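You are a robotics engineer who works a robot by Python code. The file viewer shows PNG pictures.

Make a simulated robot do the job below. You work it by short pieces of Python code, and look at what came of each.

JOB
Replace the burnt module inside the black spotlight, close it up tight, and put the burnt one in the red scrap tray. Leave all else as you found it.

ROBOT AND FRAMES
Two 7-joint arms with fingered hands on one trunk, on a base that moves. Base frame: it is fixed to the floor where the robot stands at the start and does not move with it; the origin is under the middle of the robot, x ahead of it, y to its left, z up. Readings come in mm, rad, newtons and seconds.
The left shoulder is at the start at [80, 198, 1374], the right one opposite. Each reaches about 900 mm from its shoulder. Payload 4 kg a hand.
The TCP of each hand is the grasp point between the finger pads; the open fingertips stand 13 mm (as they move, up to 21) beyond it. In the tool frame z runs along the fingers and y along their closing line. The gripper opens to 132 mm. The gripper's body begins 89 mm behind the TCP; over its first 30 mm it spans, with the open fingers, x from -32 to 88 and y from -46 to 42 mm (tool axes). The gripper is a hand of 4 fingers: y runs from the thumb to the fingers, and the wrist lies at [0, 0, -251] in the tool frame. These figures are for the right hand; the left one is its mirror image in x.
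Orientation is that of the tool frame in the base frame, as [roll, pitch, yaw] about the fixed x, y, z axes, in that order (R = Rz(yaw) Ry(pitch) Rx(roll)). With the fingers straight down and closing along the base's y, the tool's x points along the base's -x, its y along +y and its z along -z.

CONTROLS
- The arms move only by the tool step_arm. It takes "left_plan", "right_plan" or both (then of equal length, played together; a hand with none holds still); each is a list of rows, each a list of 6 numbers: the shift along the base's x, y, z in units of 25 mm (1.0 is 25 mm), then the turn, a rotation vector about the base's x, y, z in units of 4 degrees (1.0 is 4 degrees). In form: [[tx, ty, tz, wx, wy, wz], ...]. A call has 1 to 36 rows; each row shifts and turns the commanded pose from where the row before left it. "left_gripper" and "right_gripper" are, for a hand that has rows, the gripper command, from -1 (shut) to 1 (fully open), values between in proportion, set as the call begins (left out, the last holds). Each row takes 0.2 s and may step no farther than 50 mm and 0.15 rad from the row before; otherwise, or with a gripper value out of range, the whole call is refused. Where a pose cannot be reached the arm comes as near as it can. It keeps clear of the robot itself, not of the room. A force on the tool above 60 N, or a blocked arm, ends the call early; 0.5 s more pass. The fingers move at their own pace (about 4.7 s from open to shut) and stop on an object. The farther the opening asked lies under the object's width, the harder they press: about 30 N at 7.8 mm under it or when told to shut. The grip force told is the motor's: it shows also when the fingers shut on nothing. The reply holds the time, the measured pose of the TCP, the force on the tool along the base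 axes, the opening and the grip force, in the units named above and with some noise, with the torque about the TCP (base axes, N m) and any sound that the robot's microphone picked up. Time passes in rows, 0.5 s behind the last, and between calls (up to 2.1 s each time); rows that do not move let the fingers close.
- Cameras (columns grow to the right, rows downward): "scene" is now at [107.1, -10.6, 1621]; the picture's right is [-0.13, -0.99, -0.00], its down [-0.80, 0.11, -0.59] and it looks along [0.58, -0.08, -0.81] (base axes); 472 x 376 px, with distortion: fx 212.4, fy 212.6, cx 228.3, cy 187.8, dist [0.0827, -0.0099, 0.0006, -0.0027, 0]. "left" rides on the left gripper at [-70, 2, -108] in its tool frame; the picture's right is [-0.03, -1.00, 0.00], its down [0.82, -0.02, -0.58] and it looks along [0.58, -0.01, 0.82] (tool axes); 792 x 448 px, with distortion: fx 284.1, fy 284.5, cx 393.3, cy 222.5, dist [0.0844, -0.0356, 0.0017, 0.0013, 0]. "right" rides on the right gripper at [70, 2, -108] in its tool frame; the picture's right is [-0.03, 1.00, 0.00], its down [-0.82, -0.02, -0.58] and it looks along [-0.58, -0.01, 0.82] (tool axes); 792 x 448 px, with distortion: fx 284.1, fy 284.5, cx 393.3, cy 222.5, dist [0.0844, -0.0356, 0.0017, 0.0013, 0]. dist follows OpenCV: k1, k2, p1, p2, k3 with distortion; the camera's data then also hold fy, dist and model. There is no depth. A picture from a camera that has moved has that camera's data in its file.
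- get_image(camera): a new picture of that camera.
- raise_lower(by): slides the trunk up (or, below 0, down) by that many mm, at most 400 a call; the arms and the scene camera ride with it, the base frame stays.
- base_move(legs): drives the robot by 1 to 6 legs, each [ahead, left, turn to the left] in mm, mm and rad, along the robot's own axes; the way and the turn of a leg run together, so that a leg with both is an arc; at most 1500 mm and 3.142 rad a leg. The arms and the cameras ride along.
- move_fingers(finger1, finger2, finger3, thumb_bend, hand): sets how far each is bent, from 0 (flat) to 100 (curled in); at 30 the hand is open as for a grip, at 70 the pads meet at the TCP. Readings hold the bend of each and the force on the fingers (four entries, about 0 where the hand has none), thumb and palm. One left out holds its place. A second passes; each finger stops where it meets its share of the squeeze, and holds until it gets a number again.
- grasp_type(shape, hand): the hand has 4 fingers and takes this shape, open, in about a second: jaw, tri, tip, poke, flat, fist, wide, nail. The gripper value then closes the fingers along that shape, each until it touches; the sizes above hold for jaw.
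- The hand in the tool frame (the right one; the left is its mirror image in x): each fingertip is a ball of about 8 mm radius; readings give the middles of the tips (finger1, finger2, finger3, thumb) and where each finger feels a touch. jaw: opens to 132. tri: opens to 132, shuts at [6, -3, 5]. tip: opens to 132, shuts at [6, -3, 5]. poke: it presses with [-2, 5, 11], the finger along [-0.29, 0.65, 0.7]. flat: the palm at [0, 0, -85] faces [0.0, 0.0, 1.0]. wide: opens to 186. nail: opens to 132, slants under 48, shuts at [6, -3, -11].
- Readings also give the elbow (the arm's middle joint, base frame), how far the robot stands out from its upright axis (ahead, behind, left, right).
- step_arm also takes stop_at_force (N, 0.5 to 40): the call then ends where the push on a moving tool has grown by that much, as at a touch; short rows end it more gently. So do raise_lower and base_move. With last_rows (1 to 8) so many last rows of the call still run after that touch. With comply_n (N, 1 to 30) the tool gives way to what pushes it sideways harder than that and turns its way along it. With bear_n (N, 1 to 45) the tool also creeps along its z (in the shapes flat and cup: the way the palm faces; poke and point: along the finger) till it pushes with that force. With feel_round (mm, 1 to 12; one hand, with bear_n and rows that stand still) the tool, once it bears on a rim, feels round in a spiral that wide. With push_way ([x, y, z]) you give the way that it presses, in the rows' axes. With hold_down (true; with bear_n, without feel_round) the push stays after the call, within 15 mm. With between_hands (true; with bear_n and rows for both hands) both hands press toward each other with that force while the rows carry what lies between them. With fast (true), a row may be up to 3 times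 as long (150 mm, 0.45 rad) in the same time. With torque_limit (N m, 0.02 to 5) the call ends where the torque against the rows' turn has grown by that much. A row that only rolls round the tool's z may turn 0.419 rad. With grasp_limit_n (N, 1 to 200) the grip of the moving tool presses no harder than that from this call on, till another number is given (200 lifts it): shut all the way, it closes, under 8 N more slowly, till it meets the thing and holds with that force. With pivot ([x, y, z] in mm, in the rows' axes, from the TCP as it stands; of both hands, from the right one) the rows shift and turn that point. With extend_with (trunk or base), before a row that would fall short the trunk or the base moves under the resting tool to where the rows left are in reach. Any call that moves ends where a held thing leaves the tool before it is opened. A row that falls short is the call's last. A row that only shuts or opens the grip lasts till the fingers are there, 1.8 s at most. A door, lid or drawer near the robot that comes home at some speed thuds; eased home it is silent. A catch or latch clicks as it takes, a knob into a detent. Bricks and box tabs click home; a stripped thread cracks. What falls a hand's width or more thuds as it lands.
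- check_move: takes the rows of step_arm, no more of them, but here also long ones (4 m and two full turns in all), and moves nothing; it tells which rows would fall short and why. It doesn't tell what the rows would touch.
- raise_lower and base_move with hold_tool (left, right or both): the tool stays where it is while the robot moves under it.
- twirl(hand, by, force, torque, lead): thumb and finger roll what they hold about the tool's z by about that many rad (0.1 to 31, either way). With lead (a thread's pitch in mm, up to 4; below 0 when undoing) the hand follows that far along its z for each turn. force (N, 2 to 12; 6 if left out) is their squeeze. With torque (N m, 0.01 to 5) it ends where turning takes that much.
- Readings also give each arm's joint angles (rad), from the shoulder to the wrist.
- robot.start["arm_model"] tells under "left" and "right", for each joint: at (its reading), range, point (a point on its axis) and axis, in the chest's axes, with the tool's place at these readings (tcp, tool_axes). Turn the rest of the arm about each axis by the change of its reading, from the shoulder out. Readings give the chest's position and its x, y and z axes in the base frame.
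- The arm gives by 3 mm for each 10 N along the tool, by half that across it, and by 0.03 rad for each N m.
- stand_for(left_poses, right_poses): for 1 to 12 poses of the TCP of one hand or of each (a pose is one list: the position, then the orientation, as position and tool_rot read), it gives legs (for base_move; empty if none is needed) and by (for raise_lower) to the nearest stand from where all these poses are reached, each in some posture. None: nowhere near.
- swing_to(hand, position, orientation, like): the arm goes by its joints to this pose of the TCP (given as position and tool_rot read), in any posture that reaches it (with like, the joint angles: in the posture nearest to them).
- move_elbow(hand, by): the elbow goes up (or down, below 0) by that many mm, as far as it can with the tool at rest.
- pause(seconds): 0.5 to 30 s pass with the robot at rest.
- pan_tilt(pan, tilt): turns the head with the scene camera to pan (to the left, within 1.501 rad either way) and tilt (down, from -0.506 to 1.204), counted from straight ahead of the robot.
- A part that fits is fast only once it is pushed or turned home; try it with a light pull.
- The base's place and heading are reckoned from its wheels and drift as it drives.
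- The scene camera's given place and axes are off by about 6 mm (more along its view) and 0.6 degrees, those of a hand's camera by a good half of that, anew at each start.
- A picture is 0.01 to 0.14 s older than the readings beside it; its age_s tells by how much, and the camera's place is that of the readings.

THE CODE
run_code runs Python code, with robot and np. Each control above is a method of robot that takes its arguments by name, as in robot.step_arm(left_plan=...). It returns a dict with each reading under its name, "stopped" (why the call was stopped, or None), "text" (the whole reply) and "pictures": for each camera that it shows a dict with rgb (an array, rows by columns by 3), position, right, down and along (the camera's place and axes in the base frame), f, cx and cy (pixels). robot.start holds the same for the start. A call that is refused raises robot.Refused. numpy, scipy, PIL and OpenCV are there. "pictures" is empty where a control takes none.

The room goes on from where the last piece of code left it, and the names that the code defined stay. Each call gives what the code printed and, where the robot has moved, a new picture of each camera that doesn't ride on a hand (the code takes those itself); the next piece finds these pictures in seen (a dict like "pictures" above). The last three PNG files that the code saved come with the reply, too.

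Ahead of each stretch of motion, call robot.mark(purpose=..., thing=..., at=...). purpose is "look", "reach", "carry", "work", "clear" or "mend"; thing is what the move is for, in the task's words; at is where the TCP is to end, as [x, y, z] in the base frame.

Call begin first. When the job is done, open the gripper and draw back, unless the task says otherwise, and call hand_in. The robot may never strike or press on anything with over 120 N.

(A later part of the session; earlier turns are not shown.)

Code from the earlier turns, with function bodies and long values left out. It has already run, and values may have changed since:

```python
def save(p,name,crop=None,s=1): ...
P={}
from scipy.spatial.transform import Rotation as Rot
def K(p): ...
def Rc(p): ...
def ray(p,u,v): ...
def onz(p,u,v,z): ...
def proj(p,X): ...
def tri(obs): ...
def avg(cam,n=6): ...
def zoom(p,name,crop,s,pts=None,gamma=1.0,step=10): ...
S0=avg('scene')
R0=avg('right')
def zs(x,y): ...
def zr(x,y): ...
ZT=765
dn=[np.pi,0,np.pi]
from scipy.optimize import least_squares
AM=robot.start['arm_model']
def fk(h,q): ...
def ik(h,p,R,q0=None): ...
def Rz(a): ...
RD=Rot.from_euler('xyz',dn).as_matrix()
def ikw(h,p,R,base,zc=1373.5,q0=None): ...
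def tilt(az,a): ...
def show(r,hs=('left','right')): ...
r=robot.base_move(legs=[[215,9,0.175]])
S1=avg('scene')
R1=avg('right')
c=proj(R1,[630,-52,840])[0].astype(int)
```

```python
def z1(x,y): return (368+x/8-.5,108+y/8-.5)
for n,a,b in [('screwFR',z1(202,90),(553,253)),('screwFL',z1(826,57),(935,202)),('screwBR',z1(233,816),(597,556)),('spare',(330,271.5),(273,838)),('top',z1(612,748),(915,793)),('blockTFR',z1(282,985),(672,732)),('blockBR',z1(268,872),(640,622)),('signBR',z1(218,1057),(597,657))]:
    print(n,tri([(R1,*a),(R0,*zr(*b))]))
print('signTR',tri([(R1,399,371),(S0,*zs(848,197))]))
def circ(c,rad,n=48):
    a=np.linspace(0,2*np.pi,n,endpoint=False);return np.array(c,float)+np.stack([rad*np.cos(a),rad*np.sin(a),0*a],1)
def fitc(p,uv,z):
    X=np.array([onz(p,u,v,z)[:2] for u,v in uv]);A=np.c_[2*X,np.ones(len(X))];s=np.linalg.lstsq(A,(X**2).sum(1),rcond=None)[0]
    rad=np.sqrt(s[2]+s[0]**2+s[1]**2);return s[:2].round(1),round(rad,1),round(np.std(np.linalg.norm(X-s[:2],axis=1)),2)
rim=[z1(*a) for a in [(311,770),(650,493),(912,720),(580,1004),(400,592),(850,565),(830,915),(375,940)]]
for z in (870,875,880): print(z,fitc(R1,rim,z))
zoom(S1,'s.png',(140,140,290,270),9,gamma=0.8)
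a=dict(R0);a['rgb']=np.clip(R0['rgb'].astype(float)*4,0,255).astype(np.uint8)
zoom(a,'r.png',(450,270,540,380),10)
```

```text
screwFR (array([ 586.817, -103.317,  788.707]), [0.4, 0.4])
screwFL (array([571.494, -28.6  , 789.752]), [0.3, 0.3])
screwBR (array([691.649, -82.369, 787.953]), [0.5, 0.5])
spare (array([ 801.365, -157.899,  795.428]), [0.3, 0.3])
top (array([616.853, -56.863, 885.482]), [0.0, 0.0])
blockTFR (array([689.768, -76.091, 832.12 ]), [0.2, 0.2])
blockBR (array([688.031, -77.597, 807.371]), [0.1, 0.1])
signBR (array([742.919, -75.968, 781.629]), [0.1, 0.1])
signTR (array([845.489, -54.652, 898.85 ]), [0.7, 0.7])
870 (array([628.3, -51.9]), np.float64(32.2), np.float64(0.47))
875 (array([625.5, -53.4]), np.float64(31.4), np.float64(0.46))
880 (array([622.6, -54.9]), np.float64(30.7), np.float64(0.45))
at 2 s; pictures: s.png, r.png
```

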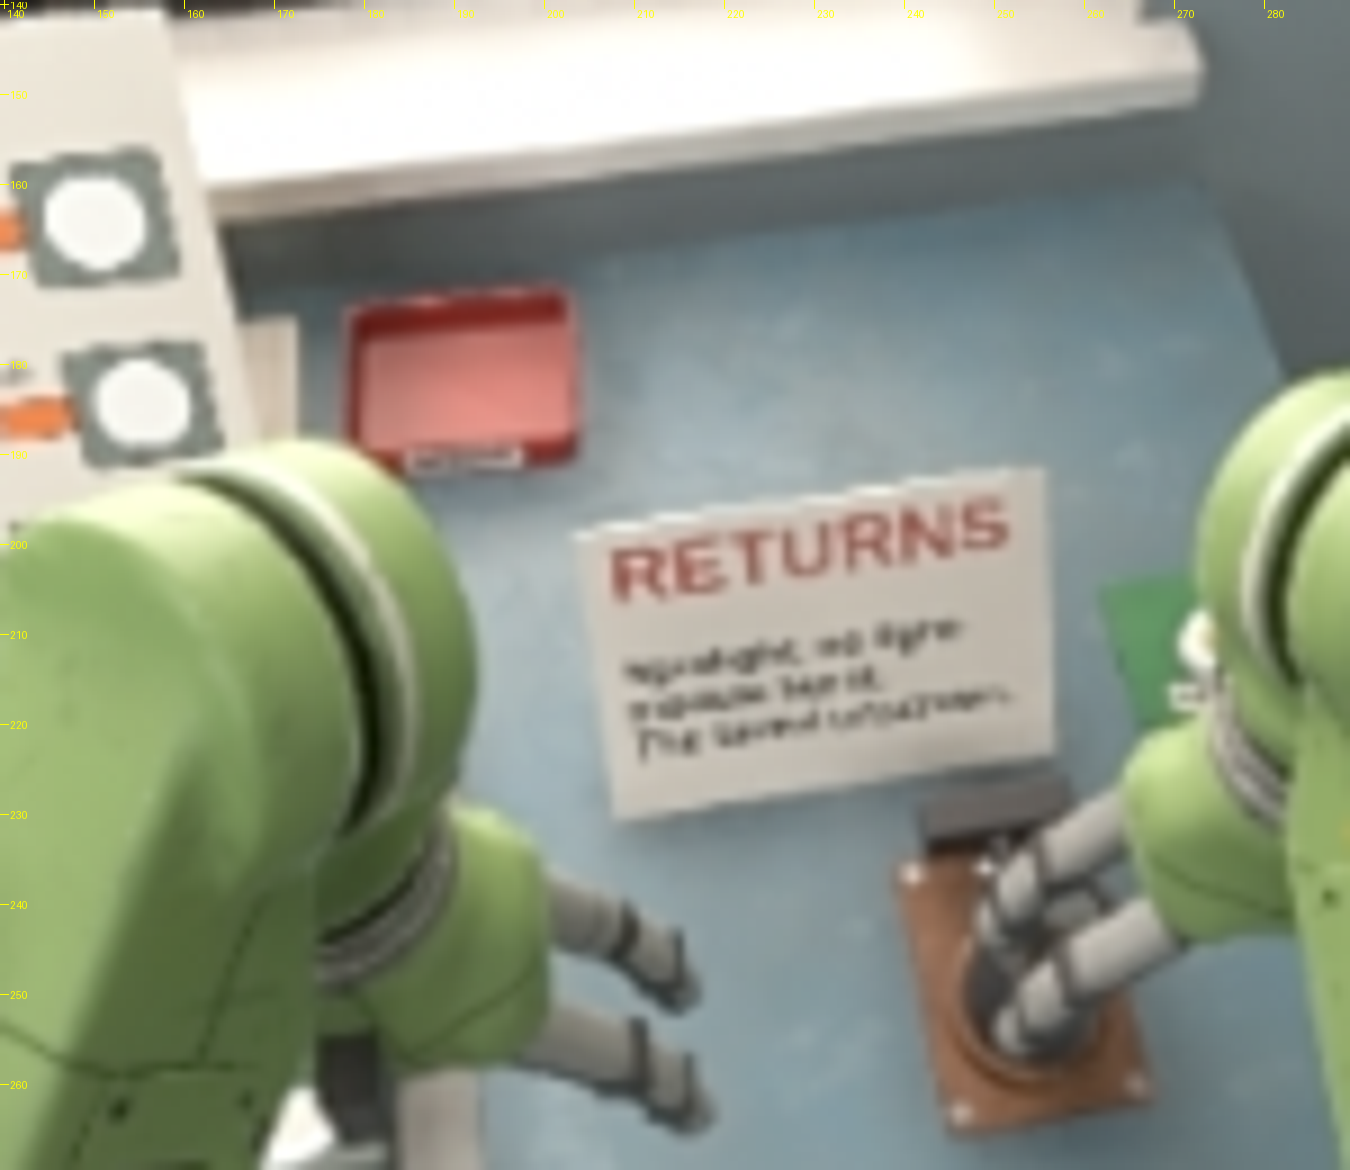

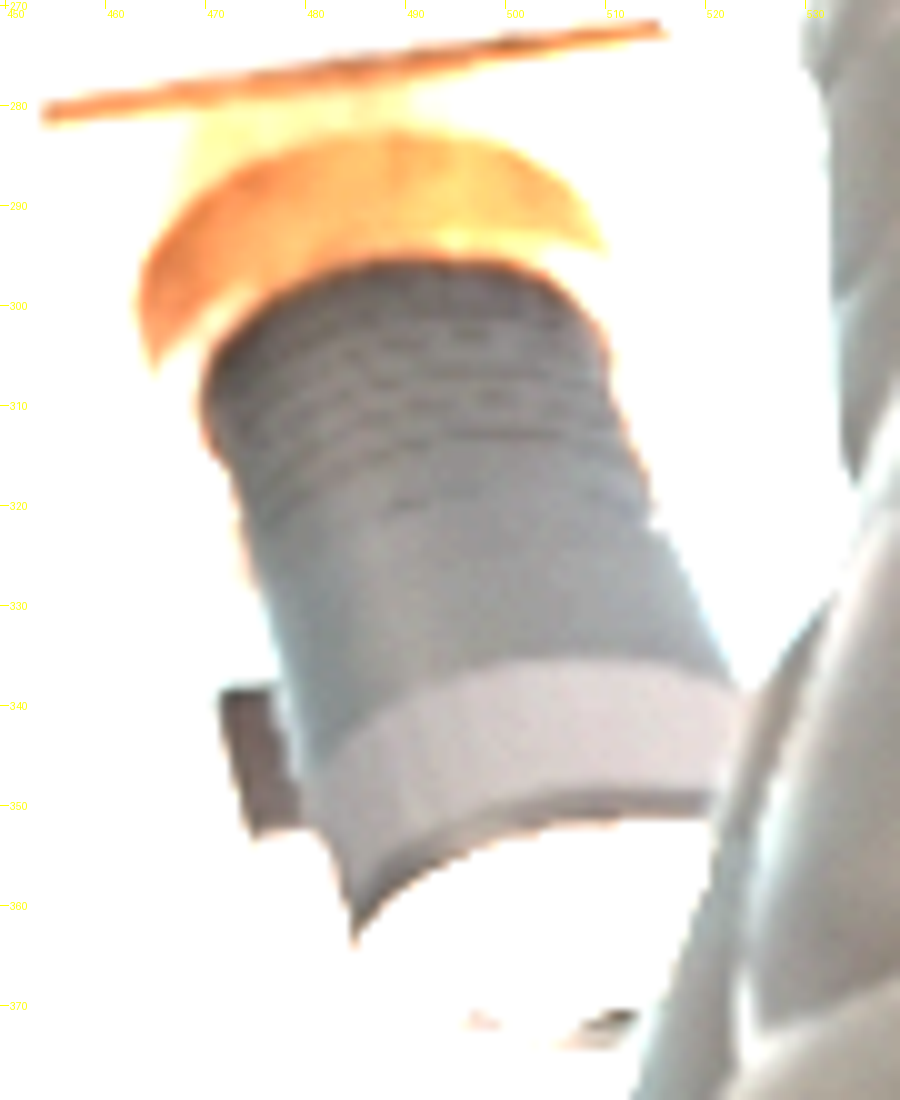

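```python
def zs1(x,y): return (140+x/9-.5,140+y/9-.5)
for n,a,b in [('trayBRt',(570,287),(322,135)),('trayBLt',(345,305),(62,182)),('trayFRt',(580,430),(350,280)),('signTL',(573,535),(340,325)),('signTR',(1045,465),(848,197))]:
    print(n,tri([(S1,*zs1(*a)),(S0,*zs(*b))]))
print('tray',onz(S1,*zs1(463,367),805))
r=robot.base_move(legs=[[150,4,0.125]]);show(r)
S2=avg('scene');R2=avg('right');L2=avg('left')
save(R2,'r.png',None,2);save(L2,'l.png',None,2)
```

```text
trayBRt (array([990.196, 189.3  , 828.937]), [0.7, 0.7])
trayBLt (array([969.407, 306.748, 831.801]), [0.5, 0.5])
trayFRt (array([901.698, 175.848, 819.333]), [0.3, 0.3])
signTL (array([761.248, 151.962, 936.993]), [0.2, 0.2])
signTR (array([810.351, -51.348, 932.347]), [0.7, 0.7])
tray [951.263 245.603 805.   ]
t 4.3 stopped None base [354.9, 66.8, 0.309] chest [355.4, 68.1, 1373.2]
left position=[631.7, 226.3, 1030.6] tool_rot=[-3.141, -0.004, -2.833] ft_force=[0.3, 0.3, 0.1] torque=[-0.04, 0.0, -0.02] opening=132.2 finger_force=0.1 finger forces=[0.2, 0.1, 0.1, 0.0, 0.0, 0.0] joint angles=[-0.511, -1.068, 1.663, 1.457, 1.881, 2.824, -2.32]
right position=[735.7, -15.0, 971.5] tool_rot=[-3.141, -0.004, -2.833] ft_force=[0.3, 1.1, -0.6] torque=[0.02, 0.04, -0.01] opening=132.1 finger_force=0.1 finger forces=[0.0, 0.1, 0.1, 0.0, 0.0, 0.0] joint angles=[-0.017, -0.881, 1.257, 1.641, 1.983, 2.71, 0.429]
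at 4 s; pictures: scene, r.png, l.png
```

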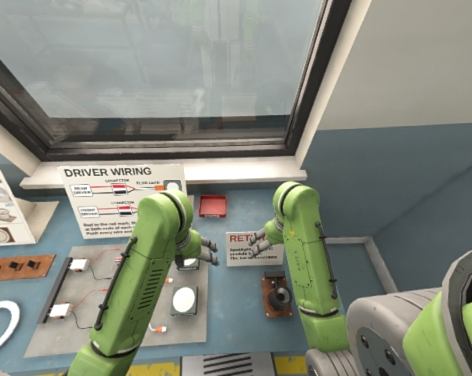

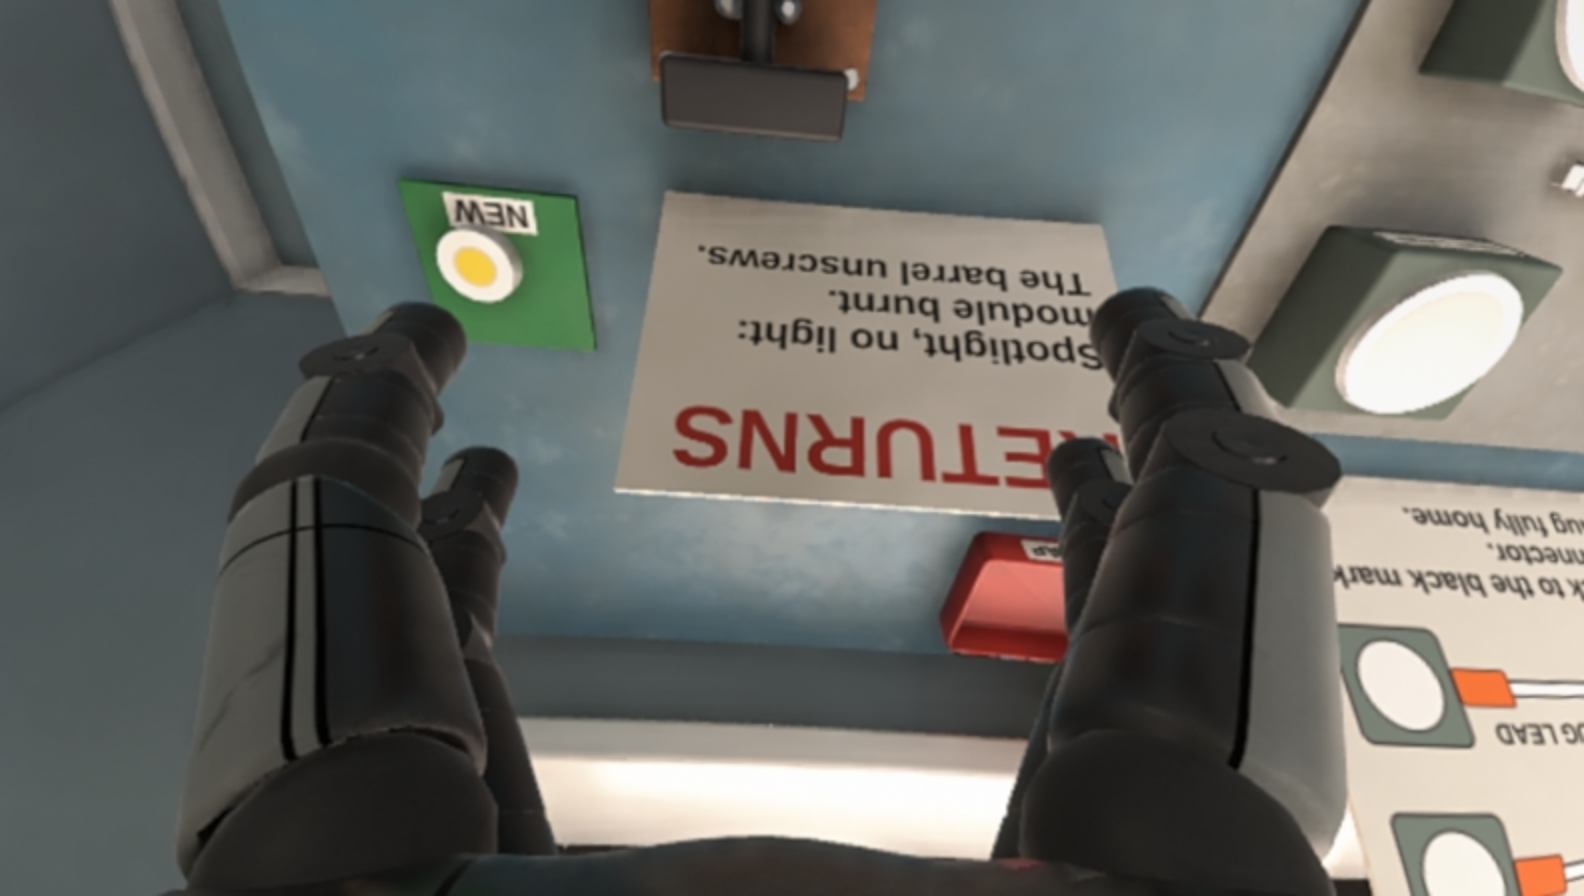

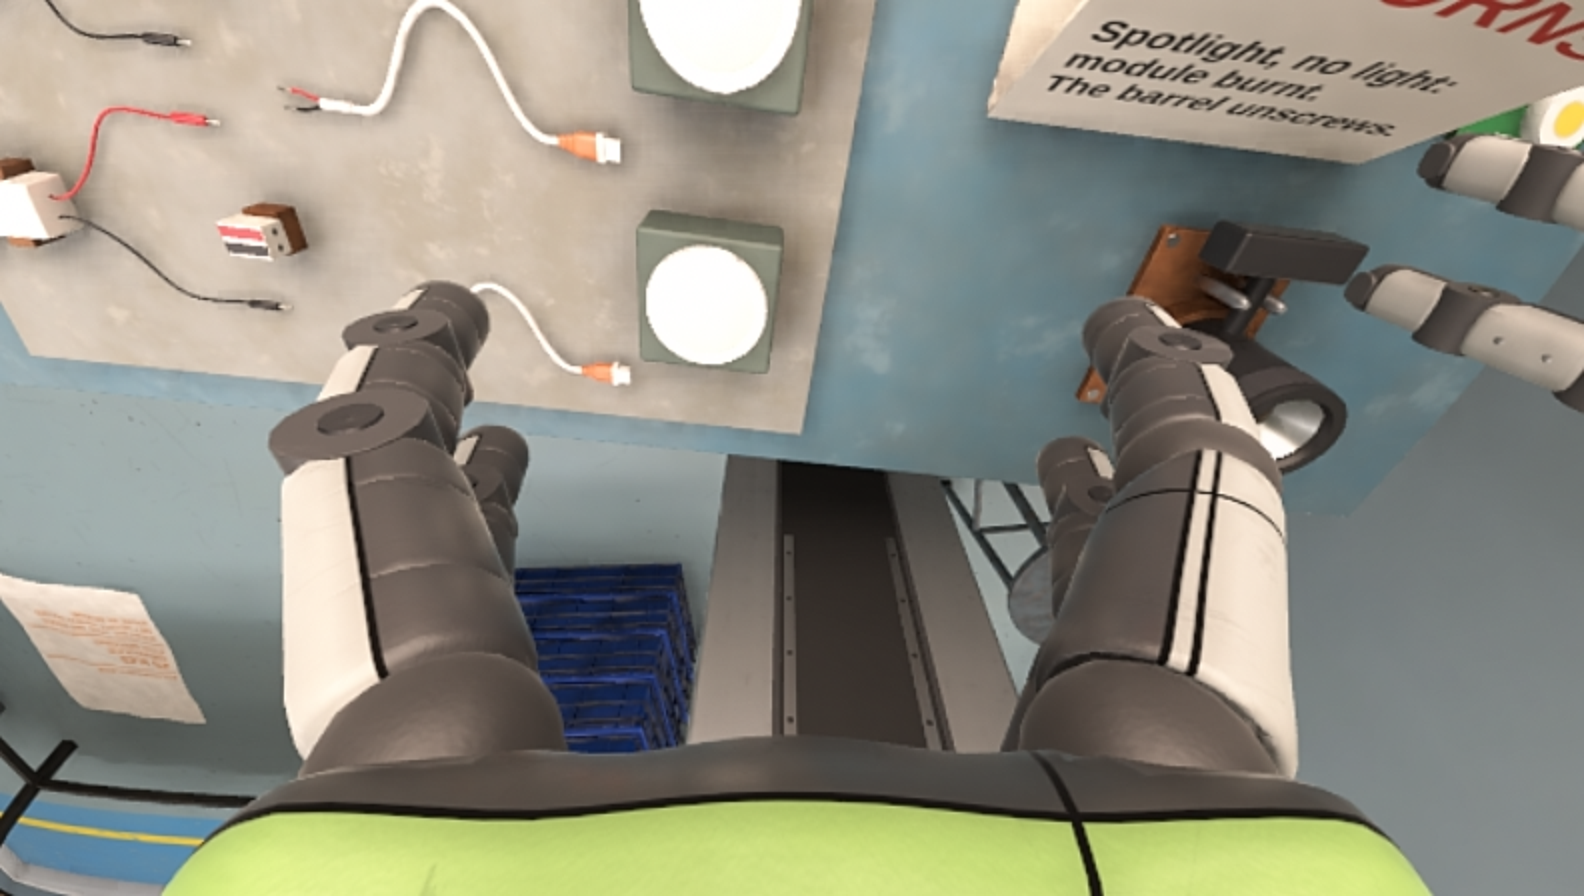

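```python
def h2(x,y): return (x/2-.5,y/2-.5)
print('signBR',tri([(R2,*h2(666,191)),(L2,*h2(1362,165))]),tri([(R2,*h2(666,191)),(R1,*z1(218,1057))]))
print('signBL',tri([(R2,*h2(1101,224)),(L2,*h2(990,117))]))
print('spare',tri([(R2,*h2(474,265)),(L2,*h2(1570,120))]),tri([(R2,*h2(474,265)),(R1,330,271.5)]))
print('screwBL',tri([(R2,*h2(849,78)),(L2,*h2(1173,238))]))
print('signTR',tri([(R2,*h2(616,489)),(R1,399,371)]))
zoom(S2,'s.png',(180,180,320,330),8,gamma=0.7,pts=proj(S2,circ([618,-57,886],30,24)))
zoom(L2,'l.png',(520,90,700,250),7,gamma=0.7,pts=proj(L2,circ([618,-57,886],30,24)))
zoom(R2,'r.png',(190,0,450,180),6,gamma=0.8)
```

```text
signBR (array([742.331, -75.142, 773.99 ]), [1.4, 1.4]) (array([742.32 , -75.241, 781.699]), [0.9, 0.9])
signBL (array([697.823, 135.367, 780.683]), [0.7, 0.7])
spare (array([ 803.089, -162.262,  780.582]), [2.8, 2.8]) (array([ 798.831, -156.862,  797.181]), [0.6, 0.6])
screwBL (array([675.508,  -4.208, 774.066]), [0.1, 0.1])
signTR (array([819.098, -59.138, 912.894]), [0.9, 0.9])
at 4 s; pictures: s.png, l.png, r.png
```

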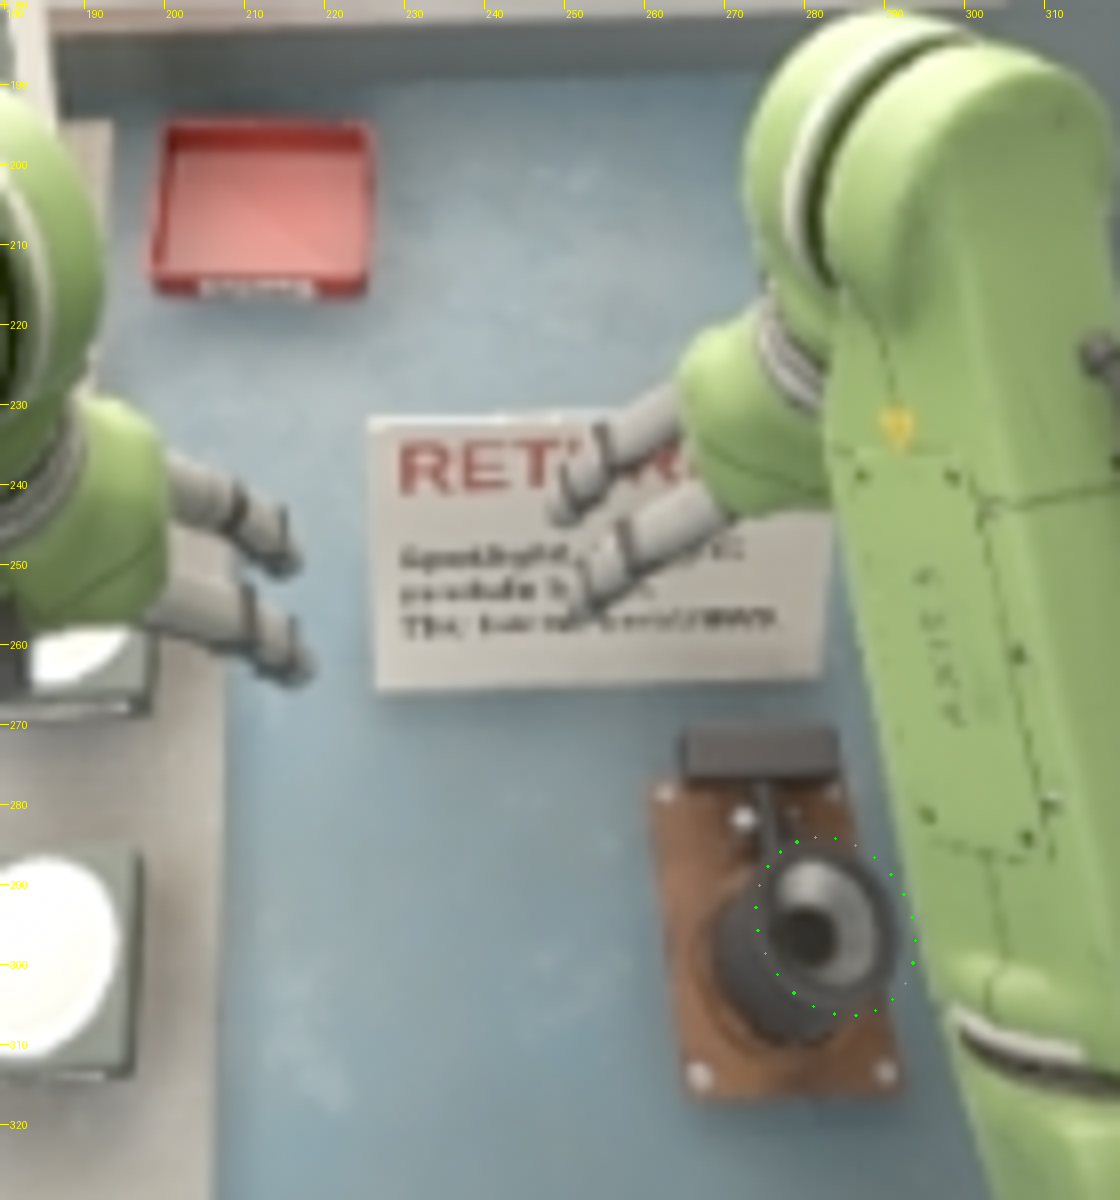

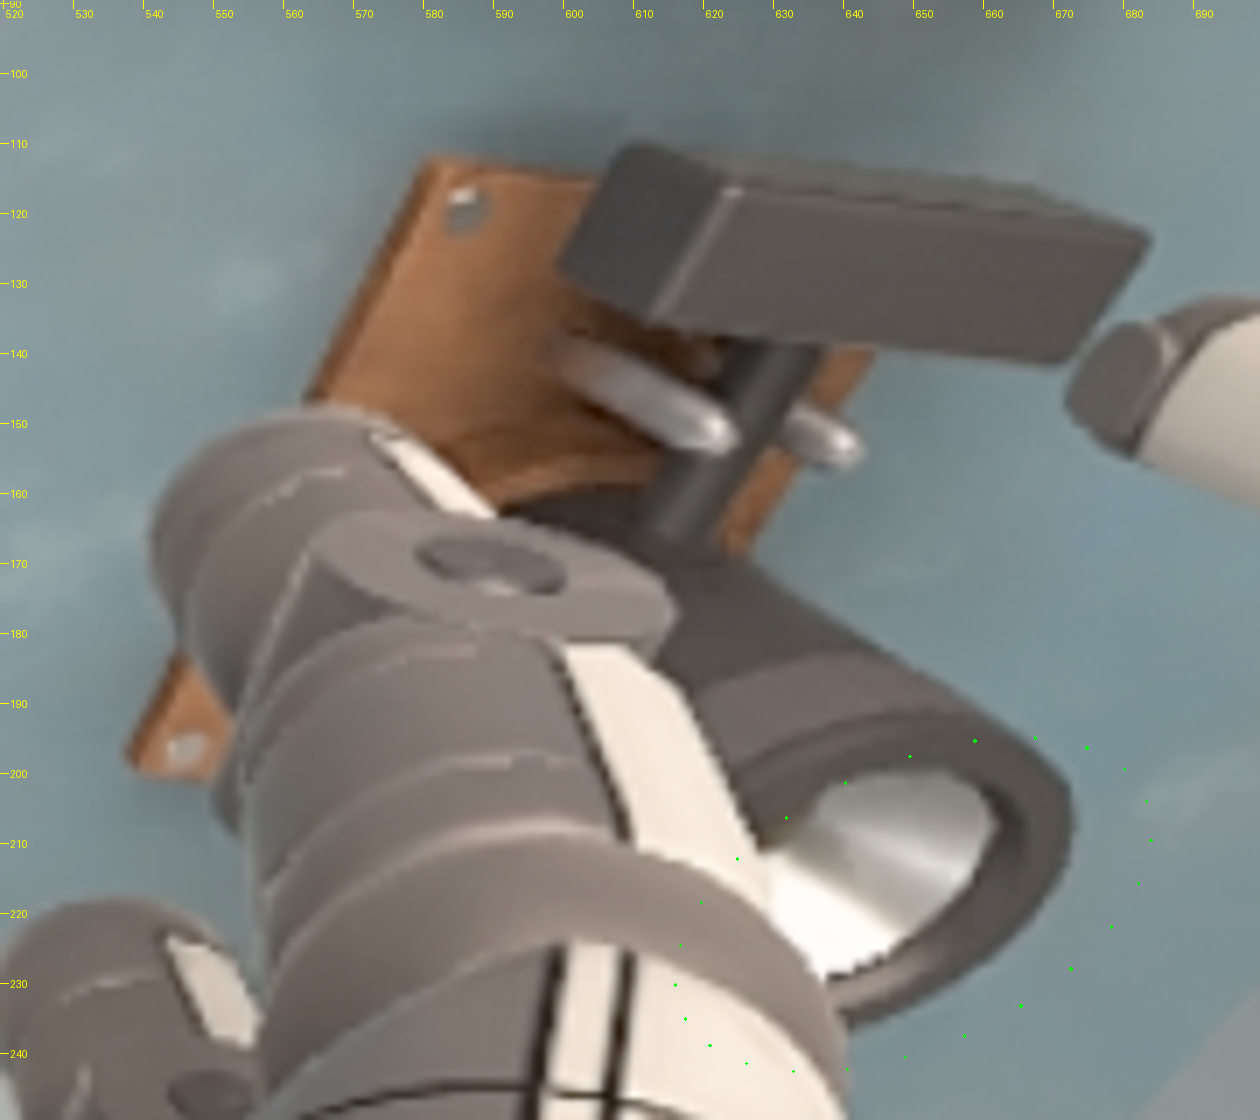

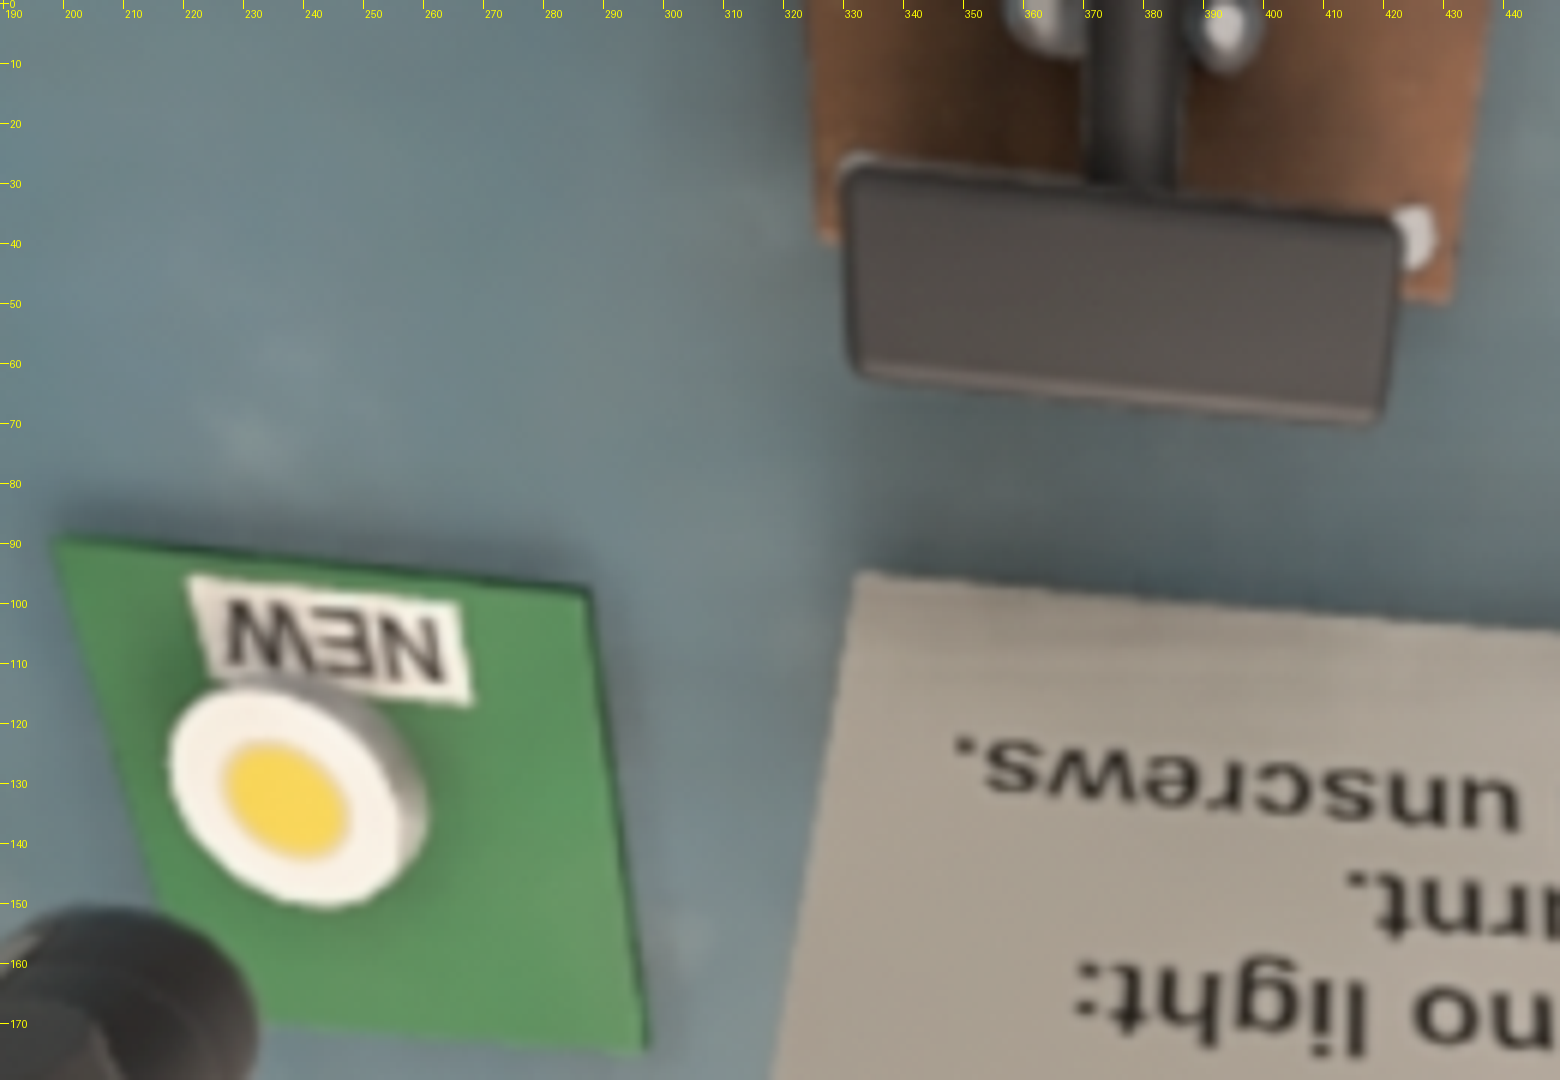

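```python
def RT(yaw): return Rz(yaw)@RD
CMD={h:[np.array(r[h+'_position'],float),Rot.from_euler('xyz',r[h+'_tool_rot']).as_matrix()] for h in ('left','right')}
def seg(p0,R0_,p1,R1_,n,spin=None,ease=True):
    """rows from pose 0 to pose 1; spin = total turn about base z (may exceed pi)"""
    p0=np.array(p0,float);p1=np.array(p1,float)
    sp=0 if spin is None else spin
    w=Rot.from_matrix(R1_@(Rz(sp)@R0_).T).as_rotvec()
    t=np.linspace(0,1,n+1)
    if ease and n>3: t=0.5*t+0.5*(3*t**2-2*t**3)
    Rs=[Rot.from_rotvec(w*s).as_matrix()@Rz(sp*s)@R0_ for s in t]
    return [list(np.r_[(p1-p0)*(t[i+1]-t[i])/25,np.degrees(Rot.from_matrix(Rs[i+1]@Rs[i].T).as_rotvec())/4]) for i in range(n)]
def fl(rows): return [[float(x) for x in a] for a in rows]
for park in ([730,-250,950],[690,-300,950],[640,-340,950],[700,-380,950]):
    rp=seg(*CMD['right'],park,RT(1.9),12)+[[0]*6]*6
    lp=[[0]*6]*2+seg(*CMD['left'],[620,-52,935],RT(-1.2),13)+seg([620,-52,935],RT(-1.2),[620,-52,870],RT(-1.2),3)
    print(park,robot.check_move(left_plan=fl(lp),right_plan=fl(rp))['text'])
rp=seg(*CMD['right'],[620,-52,900],RT(1.9),12)+seg([620,-52,900],RT(1.9),[620,-52,830],RT(1.9),3)
print(robot.check_move(right_plan=fl(rp))['text'])
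base=(355.4,68.1,.309)
for h,p,R in [('right',[620,-52,835],RT(1.9)),('right',[620,-52,880],RT(1.9)),('left',[620,-52,870],RT(-1.2)),('left',[620,-52,935],RT(-1.2))]: print(ikw(h,p,R,base))
```

```text
[730, -250, 950] left hand would fall short: row 12 (row 12: the arm would meet the other arm; short by 8.0 mm and 0.035 rad; no clear posture reaches the last pose from here; it does with the base -71.0 mm ahead and -71.0 to the left; it does with the tool turned by [-0.244, -0.087, 0.0] rad about the base axes; with extend_with the robot looks for a place from which the rows are in reach)
right hand would fall short: row 3, 4, 5, 6, 7, 8, 9, 10, 11, 12 (row 3: the arm would meet the robot's body; short by 16.0 mm and 0.105 rad; another posture of the arm reaches the last pose; with extend_with the robot looks for a place from which the rows are in reach)
left fingertips at the last pose, as now bent (base frame): [[693.0, -42.0, 866.0], [680.0, -8.0, 866.0], [542.0, -62.0, 866.0], [555.0, -95.0, 866.0]]
right fingertips at the last pose, as now bent (base frame): [[664.0, -291.0, 945.0], [652.0, -257.0, 945.0], [792.0, -209.0, 945.0], [804.0, -243.0, 945.0]]
[690, -300, 950] left hand would fall short: row 12 (row 12: the arm would meet the other arm; short by 8.0 mm and 0.035 rad; no clear posture reaches the last pose from here; it does with the base -71.0 mm ahead and -71.0 to the left; it does with the tool turned by [-0.244, -0.087, 0.0] rad about the base axes; with extend_with the robot looks for a place from which the rows are in reach)
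right hand would fall short: row 3, 4, 5, 6, 7, 8, 9, 10, 11, 12 (row 3: the arm would meet the robot's body; short by 25.0 mm and 0.14 rad; another posture of the arm reaches the last pose; with extend_with the robot looks for a place from which the rows are in reach)
left fingertips at the last pose, as now bent (base frame): [[693.0, -42.0, 866.0], [680.0, -8.0, 866.0], [542.0, -62.0, 866.0], [555.0, -95.0, 866.0]]
right fingertips at the last pose, as now bent (base frame): [[624.0, -341.0, 945.0], [612.0, -307.0, 945.0], [752.0, -259.0, 945.0], [764.0, -293.0, 945.0]]
[640, -340, 950] left hand would fall short: row 12 (row 12: the arm would meet the other arm; short by 9.0 mm and 0.052 rad; no clear posture reaches the last pose from here; it does with the base -71.0 mm ahead and -71.0 to the left; it does with the tool turned by [-0.244, -0.087, 0.0] rad about the base axes; with extend_with the robot looks for a place from which the rows are in reach)
right hand would fall short: row 2, 3, 4, 5, 6, 7, 8, 9, 10, 11, 12 (row 2: the arm would meet the robot's body; short by 6.0 mm and 0.035 rad; another posture of the arm reaches the last pose; with extend_with the robot looks for a place from which the rows are in reach)
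left fingertips at the last pose, as now bent (base frame): [[693.0, -42.0, 866.0], [680.0, -8.0, 866.0], [542.0, -62.0, 866.0], [555.0, -95.0, 866.0]]
right fingertips at the last pose, as now bent (base frame): [[574.0, -381.0, 945.0], [562.0, -347.0, 945.0], [702.0, -299.0, 945.0], [714.0, -333.0, 945.0]]
[700, -380, 950] left hand would fall short: row 12 (row 12: the arm would meet the other arm; short by 8.0 mm and 0.035 rad; no clear posture reaches the last pose from here; it does with the base -71.0 mm ahead and -71.0 to the left; it does with the tool turned by [-0.244, -0.087, 0.0] rad about the base axes; with extend_with the robot looks for a place from which the rows are in reach)
right hand would fall short: row 2, 3, 4, 5, 6, 7, 8, 9, 10, 11, 12 (row 2: the arm would meet the robot's body; short by 12.0 mm and 0.052 rad; another posture of the arm reaches the last pose; with extend_with the robot looks for a place from which the rows are in reach)
left fingertips at the last pose, as now bent (base frame): [[693.0, -42.0, 866.0], [680.0, -8.0, 866.0], [542.0, -62.0, 866.0], [555.0, -95.0, 866.0]]
right fingertips at the last pose, as now bent (base frame): [[634.0, -421.0, 945.0], [622.0, -387.0, 945.0], [762.0, -339.0, 945.0], [774.0, -373.0, 945.0]]
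every row is in reach
right fingertips at the last pose, as now bent (base frame): [[554.0, -93.0, 825.0], [542.0, -59.0, 825.0], [682.0, -11.0, 825.0], [694.0, -45.0, 825.0]]
(array([-0.019, -1.152,  0.86 ,  1.823,  2.553,  1.857, -0.591]), np.float64(0.0034138740724733627))
(array([-0.018, -1.152,  0.838,  1.991,  2.443,  2.067, -0.7  ]), np.float64(0.0034865078097220323))
(array([-1.237, -0.214,  0.997,  0.924,  2.419,  2.11 , -2.566]), np.float64(0.0025733064906338764))
(array([-1.237, -0.256,  1.165,  0.941,  2.267,  2.35 , -2.718]), np.float64(0.00216728899181827))
at 4 s; pictures: scene
```

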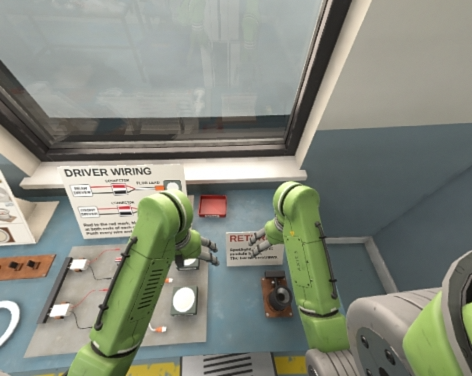

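```python
from scipy.interpolate import CubicSpline, PchipInterpolator
def path(p0,R0_,pts,R1_,n,spin=None,rspan=(0,1)):
    """smooth path through pts; the turn is spread over the part rspan of the way"""
    Pn=np.vstack([p0]+list(pts)).astype(float)
    d=np.r_[0,np.cumsum(np.linalg.norm(np.diff(Pn,axis=0),axis=1)+1e-6)];d/=d[-1]
    sp_=PchipInterpolator(d,Pn)
    t=np.linspace(0,1,n+1);t=0.4*t+0.6*(3*t**2-2*t**3)
    X=sp_(t);s=np.clip((t-rspan[0])/(rspan[1]-rspan[0]),0,1)
    sp=0 if spin is None else spin
    w=Rot.from_matrix(R1_@(Rz(sp)@R0_).T).as_rotvec()
    Rs=[Rot.from_rotvec(w*a).as_matrix()@Rz(sp*a)@R0_ for a in s]
    return fl([np.r_[(X[i+1]-X[i])/25,np.degrees(Rot.from_matrix(Rs[i+1]@Rs[i].T).as_rotvec())/4] for i in range(n)])
def mx(rows):
    a=np.array(rows);return round(np.linalg.norm(a[:,:3],axis=1).max()*25,1),round(np.radians(np.linalg.norm(a[:,3:],axis=1).max()*4),3)
def chk(**k):
    t=robot.check_move(**k)['text'];return '\n'.join(l[:330] for l in t.split('\n') if 'fingertips' not in l)
Z=[0.]*6
for via,park in (([820,-130,975],[830,-300,975]),([830,-150,975],[800,-400,975]),([830,-150,975],[720,-460,975]),([830,-150,975],[880,-350,1000])):
    rp=path(*CMD['right'],[via,park],RT(1.9),16)+[Z]*8
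    lp=[Z]*4+path(*CMD['left'],[[620,-52,945]],RT(-1.2),16)+fl(seg([620,-52,945],RT(-1.2),[620,-52,865],RT(-1.2),4))
    print(park,chk(left_plan=lp,right_plan=rp))
```

```text
[830, -300, 975] left hand would fall short: row 17, 18, 19, 20, 22, 23, 24 (row 17: the arm would meet the other arm; short by 14.0 mm and 0.07 rad; no clear posture reaches the last pose from here; it does with the base -71.0 mm ahead and -71.0 to the left; it does with the tool turned by [-0.244, -0.087, 0.0] rad about the base axes; with ext
right hand would fall short: row 3, 4, 5, 6, 7, 8, 9, 10, 11, 12, 13, 14, 15 (row 3: the arm would meet the robot's body; short by 3.0 mm and 0.017 rad; another posture of the arm reaches the last pose; with extend_with the robot looks for a place from which the rows are in reach)
[800, -400, 975] left hand would fall short: row 17, 18, 19, 20, 21, 22, 23, 24 (row 17: the arm would meet the other arm; short by 17.0 mm and 0.087 rad; no clear posture reaches the last pose from here; it does with the base -71.0 mm ahead and -71.0 to the left; it does with the tool turned by [-0.244, -0.087, 0.0] rad about the base axes; wit
right hand would fall short: row 3, 4, 5, 6, 7, 8, 9, 10, 11, 12, 13, 14, 15, 16 (row 3: the arm would meet the robot's body; short by 20.0 mm and 0.07 rad; another posture of the arm reaches the last pose; with extend_with the robot looks for a place from which the rows are in reach)
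[720, -460, 975] left hand would fall short: row 17, 18, 19, 20, 21, 22, 23, 24 (row 17: the arm would meet the other arm; short by 18.0 mm and 0.087 rad; no clear posture reaches the last pose from here; it does with the base -71.0 mm ahead and -71.0 to the left; it does with the tool turned by [-0.244, -0.087, 0.0] rad about the base axes; wit
right hand would fall short: row 3, 4, 5, 6, 7, 8, 9, 10, 11, 12, 13, 14, 15, 16 (row 3: the arm would meet the robot's body; short by 30.0 mm and 0.087 rad; another posture of the arm reaches the last pose; with extend_with the robot looks for a place from which the rows are in reach)
[880, -350, 1000] left hand would fall short: row 17, 18, 19, 20, 21, 22, 23, 24 (row 17: the arm would meet the other arm; short by 17.0 mm and 0.087 rad; no clear posture reaches the last pose from here; it does with the base -71.0 mm ahead and -71.0 to the left; it does with the tool turned by [-0.244, -0.087, 0.0] rad about the base axes; wit
right hand would fall short: row 3, 4, 5, 6, 7, 8, 9, 10, 11, 12, 13, 14, 15, 16 (row 3: the arm would meet the robot's body; short by 12.0 mm and 0.052 rad; another posture of the arm reaches the last pose; with extend_with the robot looks for a place from which the rows are in reach)
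at 4 s; pictures: scene
```

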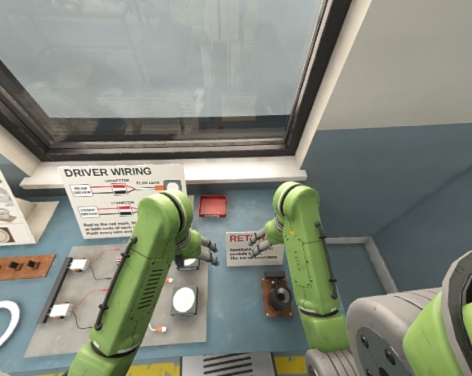

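```python
SH=np.array([355.4,68.1,0])+Rz(.309)@np.array([79,-197.3,0])
def pol(rad,a,z): return SH+np.array([rad*np.cos(.309-a),rad*np.sin(.309-a),z])
for z in (975,880):
  for rad in (260,330,400,470,540):
    rows=seg(*CMD['right'],pol(rad,0,z),RT(1.2),10)
    for i in range(14): rows+=seg(pol(rad,.1*i,z),RT(1.2),pol(rad,.1*i+.1,z),RT(1.2),1)
    print(z,rad,ikw('right',pol(rad,0,z),RT(1.2),base)[0].round(2),chk(right_plan=fl(rows))[:150])
```

```text
975 260 [-0.   -1.    1.44  1.51  2.12  2.55 -0.35] right hand would fall short: row 12, 13, 14, 15, 16, 17, 18, 19, 20, 21, 22, 23, 24 (row 12: the arm would meet the robot's body; short by 25.0 mm and
975 330 [-0.   -0.68  1.42  1.23  2.1   2.57 -0.36] every row is in reach
975 400 [-0.   -0.32  1.26  1.02  2.1   2.57 -0.36] every row is in reach
975 470 [-0.    0.05  1.    0.88  2.16  2.5  -0.31] every row is in reach
975 540 [-0.    0.43  0.67  0.75  2.27  2.34 -0.19] every row is in reach
880 260 [-0.   -0.8   1.04  1.55  2.34  2.23 -0.12] every row is in reach
880 330 [-0.   -0.53  1.01  1.32  2.33  2.26 -0.14] every row is in reach
880 400 [-0.   -0.23  0.9   1.11  2.34  2.24 -0.12] every row is in reach
880 470 [-0.    0.1   0.72  0.92  2.39  2.15 -0.07] every row is in reach
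880 540 [-0.    0.48  0.44  0.7   2.49  1.98  0.03] every row is in reach
at 4 s; pictures: scene
```

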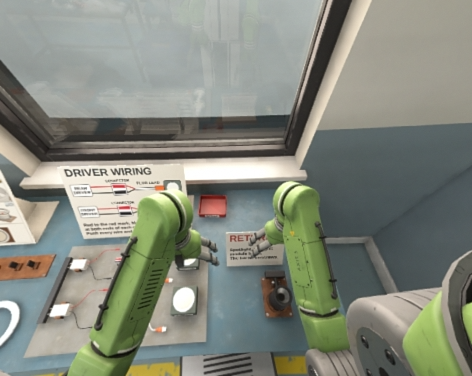

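```python
def rows_to(p,R,poses):
    out=[]
    for q,Q in poses:
        out+=seg(p,R,q,Q,1);p,R=q,Q
    return fl(out)
for park in (pol(330,.8,950),pol(330,1.0,950),pol(330,1.2,950),pol(400,.8,960)):
    rp=path(*CMD['right'],[pol(325,0.06,970),pol(345,.5,960),park],RT(1.9),16)+[Z]*8
    lp=[Z]*4+path(*CMD['left'],[[620,-52,945]],RT(-1.2),16)+fl(seg([620,-52,945],RT(-1.2),[620,-52,865],RT(-1.2),4))
    print(park,mx(rp),mx(lp),chk(left_plan=lp,right_plan=rp))
Y=RT(1.9)
seq=[(pol(325,0.06,970),Y),(pol(345,.5,960),Y),(pol(330,1.,950),Y),(pol(290,.6,900),Y),(pol(240,.15,880),Y),([620,-52,880],Y),([620,-52,835],Y),([620,-52,880],Y),([700,60,950],Y),([800,150,950],Y),([940,235,880],tilt(.6,.2)@Y),([940,235,800],tilt(.6,.2)@Y),([940,235,880],tilt(.6,.2)@Y),([900,0,950],Y),([800,-160,950],Y),([800,-160,795],Y),([790,-160,880],Y),(pol(240,.15,880),Y),([620,-52,880],Y),([620,-52,835],Y)]
rp=rows_to(*CMD['right'],seq)
lp=rows_to(*CMD['left'],[([640,300,950],RT(0))]*len(seq))
print(chk(right_plan=rp,left_plan=lp))
```

```text
[ 781.673 -251.429  950.   ] (np.float64(33.7), np.float64(0.129)) (np.float64(23.8), np.float64(0.122)) right hand would fall short: row 14 (row 14: the arm would meet the robot's body; short by 16.0 mm and 0.07 rad; another posture of the arm reaches the last pose; with extend_with the robot looks for a place from which the rows are in reach)
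[ 744.96  -306.143  950.   ] (np.float64(40.1), np.float64(0.129)) (np.float64(23.8), np.float64(0.122)) every row is in reach
[ 698.108 -352.472  950.   ] (np.float64(46.2), np.float64(0.129)) (np.float64(23.8), np.float64(0.122)) every row is in reach
[ 843.403 -284.434  960.   ] (np.float64(35.7), np.float64(0.129)) (np.float64(23.8), np.float64(0.122)) every row is in reach
right hand would fall short: row 2 (row 2: the arm would meet the robot's body; short by 128.0 mm and 0.0 rad; another posture of the arm reaches the last pose; with extend_with the robot looks for a place from which the rows are in reach)
at 4 s; pictures: scene
```

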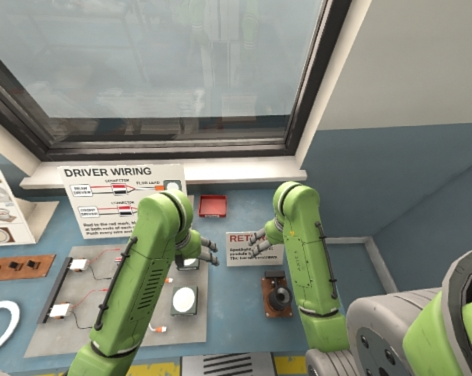

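```python
def G(o): return o/66.-1
LAST=r
def step(left=None,right=None,quiet=False,**k):
    global LAST
    if left is not None and right is not None:
        n=max(len(left),len(right));left=left+[Z]*(n-len(left));right=right+[Z]*(n-len(right))
    if left is not None:k['left_plan']=fl(left)
    if right is not None:k['right_plan']=fl(right)
    r=robot.step_arm(**k);LAST=r;hs=[]
    for h,rows in (('left',left),('right',right)):
        if rows is None: continue
        hs.append(h)
        if r['stopped'] or 'bear_n' in k or 'comply_n' in k:
            CMD[h]=[np.array(r[h+'_position'],float),Rot.from_euler('xyz',r[h+'_tool_rot']).as_matrix()]
        else:
            for a in rows:
                CMD[h]=[CMD[h][0]+25*np.array(a[:3]),Rot.from_rotvec(np.radians(4*np.array(a[3:]))).as_matrix()@CMD[h][1]]
    if not quiet: show(r,hs)
    return r
rp=path(*CMD['right'],[pol(335,0.08,970),pol(360,.5,955),pol(340,1.0,935)],RT(2.0),18)+[Z]*2
lp=[Z]*5+path(*CMD['left'],[[620,-52,935]],RT(-1.3),15)
c=chk(left_plan=lp,right_plan=rp);print(mx(rp),mx(lp),c)
if c.startswith('every'):
    robot.mark(purpose='reach',thing='barrel of the black spotlight',at=[620,-52,935])
    r=step(lp,rp,left_gripper=G(90))
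    S3=avg('scene');R3=avg('right');L3=avg('left')
    save(R3,'r.png',None,2);save(L3,'l.png',None,2)
```

```text
(np.float64(36.6), np.float64(0.122)) (np.float64(25.5), np.float64(0.139)) every row is in reach
t 9.3 stopped None base [354.8, 66.7, 0.309] chest [356.5, 64.8, 1373.2]
left position=[616.5, -51.6, 934.0] tool_rot=[-3.139, 0.002, 1.84] ft_force=[-0.2, 0.6, -0.6] torque=[0.01, 0.01, 0.01] opening=89.2 finger_force=0.2 finger forces=[0.0, 0.0, 0.0, 0.0, 0.0, 0.1] joint angles=[-1.237, -0.314, 1.267, 0.871, 2.304, 2.299, -2.784]
right position=[751.2, -312.7, 934.4] tool_rot=[3.141, 0.002, -1.142] ft_force=[-1.1, 0.1, 0.0] torque=[0.03, 0.0, 0.01] opening=132.1 finger_force=0.0 finger forces=[0.0, 0.0, 0.0, 0.0, 0.0, 0.1] joint angles=[1.002, -0.712, 1.468, 1.061, 2.309, 2.29, -1.955]
  > left joints allow a turn about the tool's z of: [0.349, -6.109]
  > right joints allow a turn about the tool's z of: [5.411, -1.047]
at 9 s; pictures: scene, r.png, l.png
```

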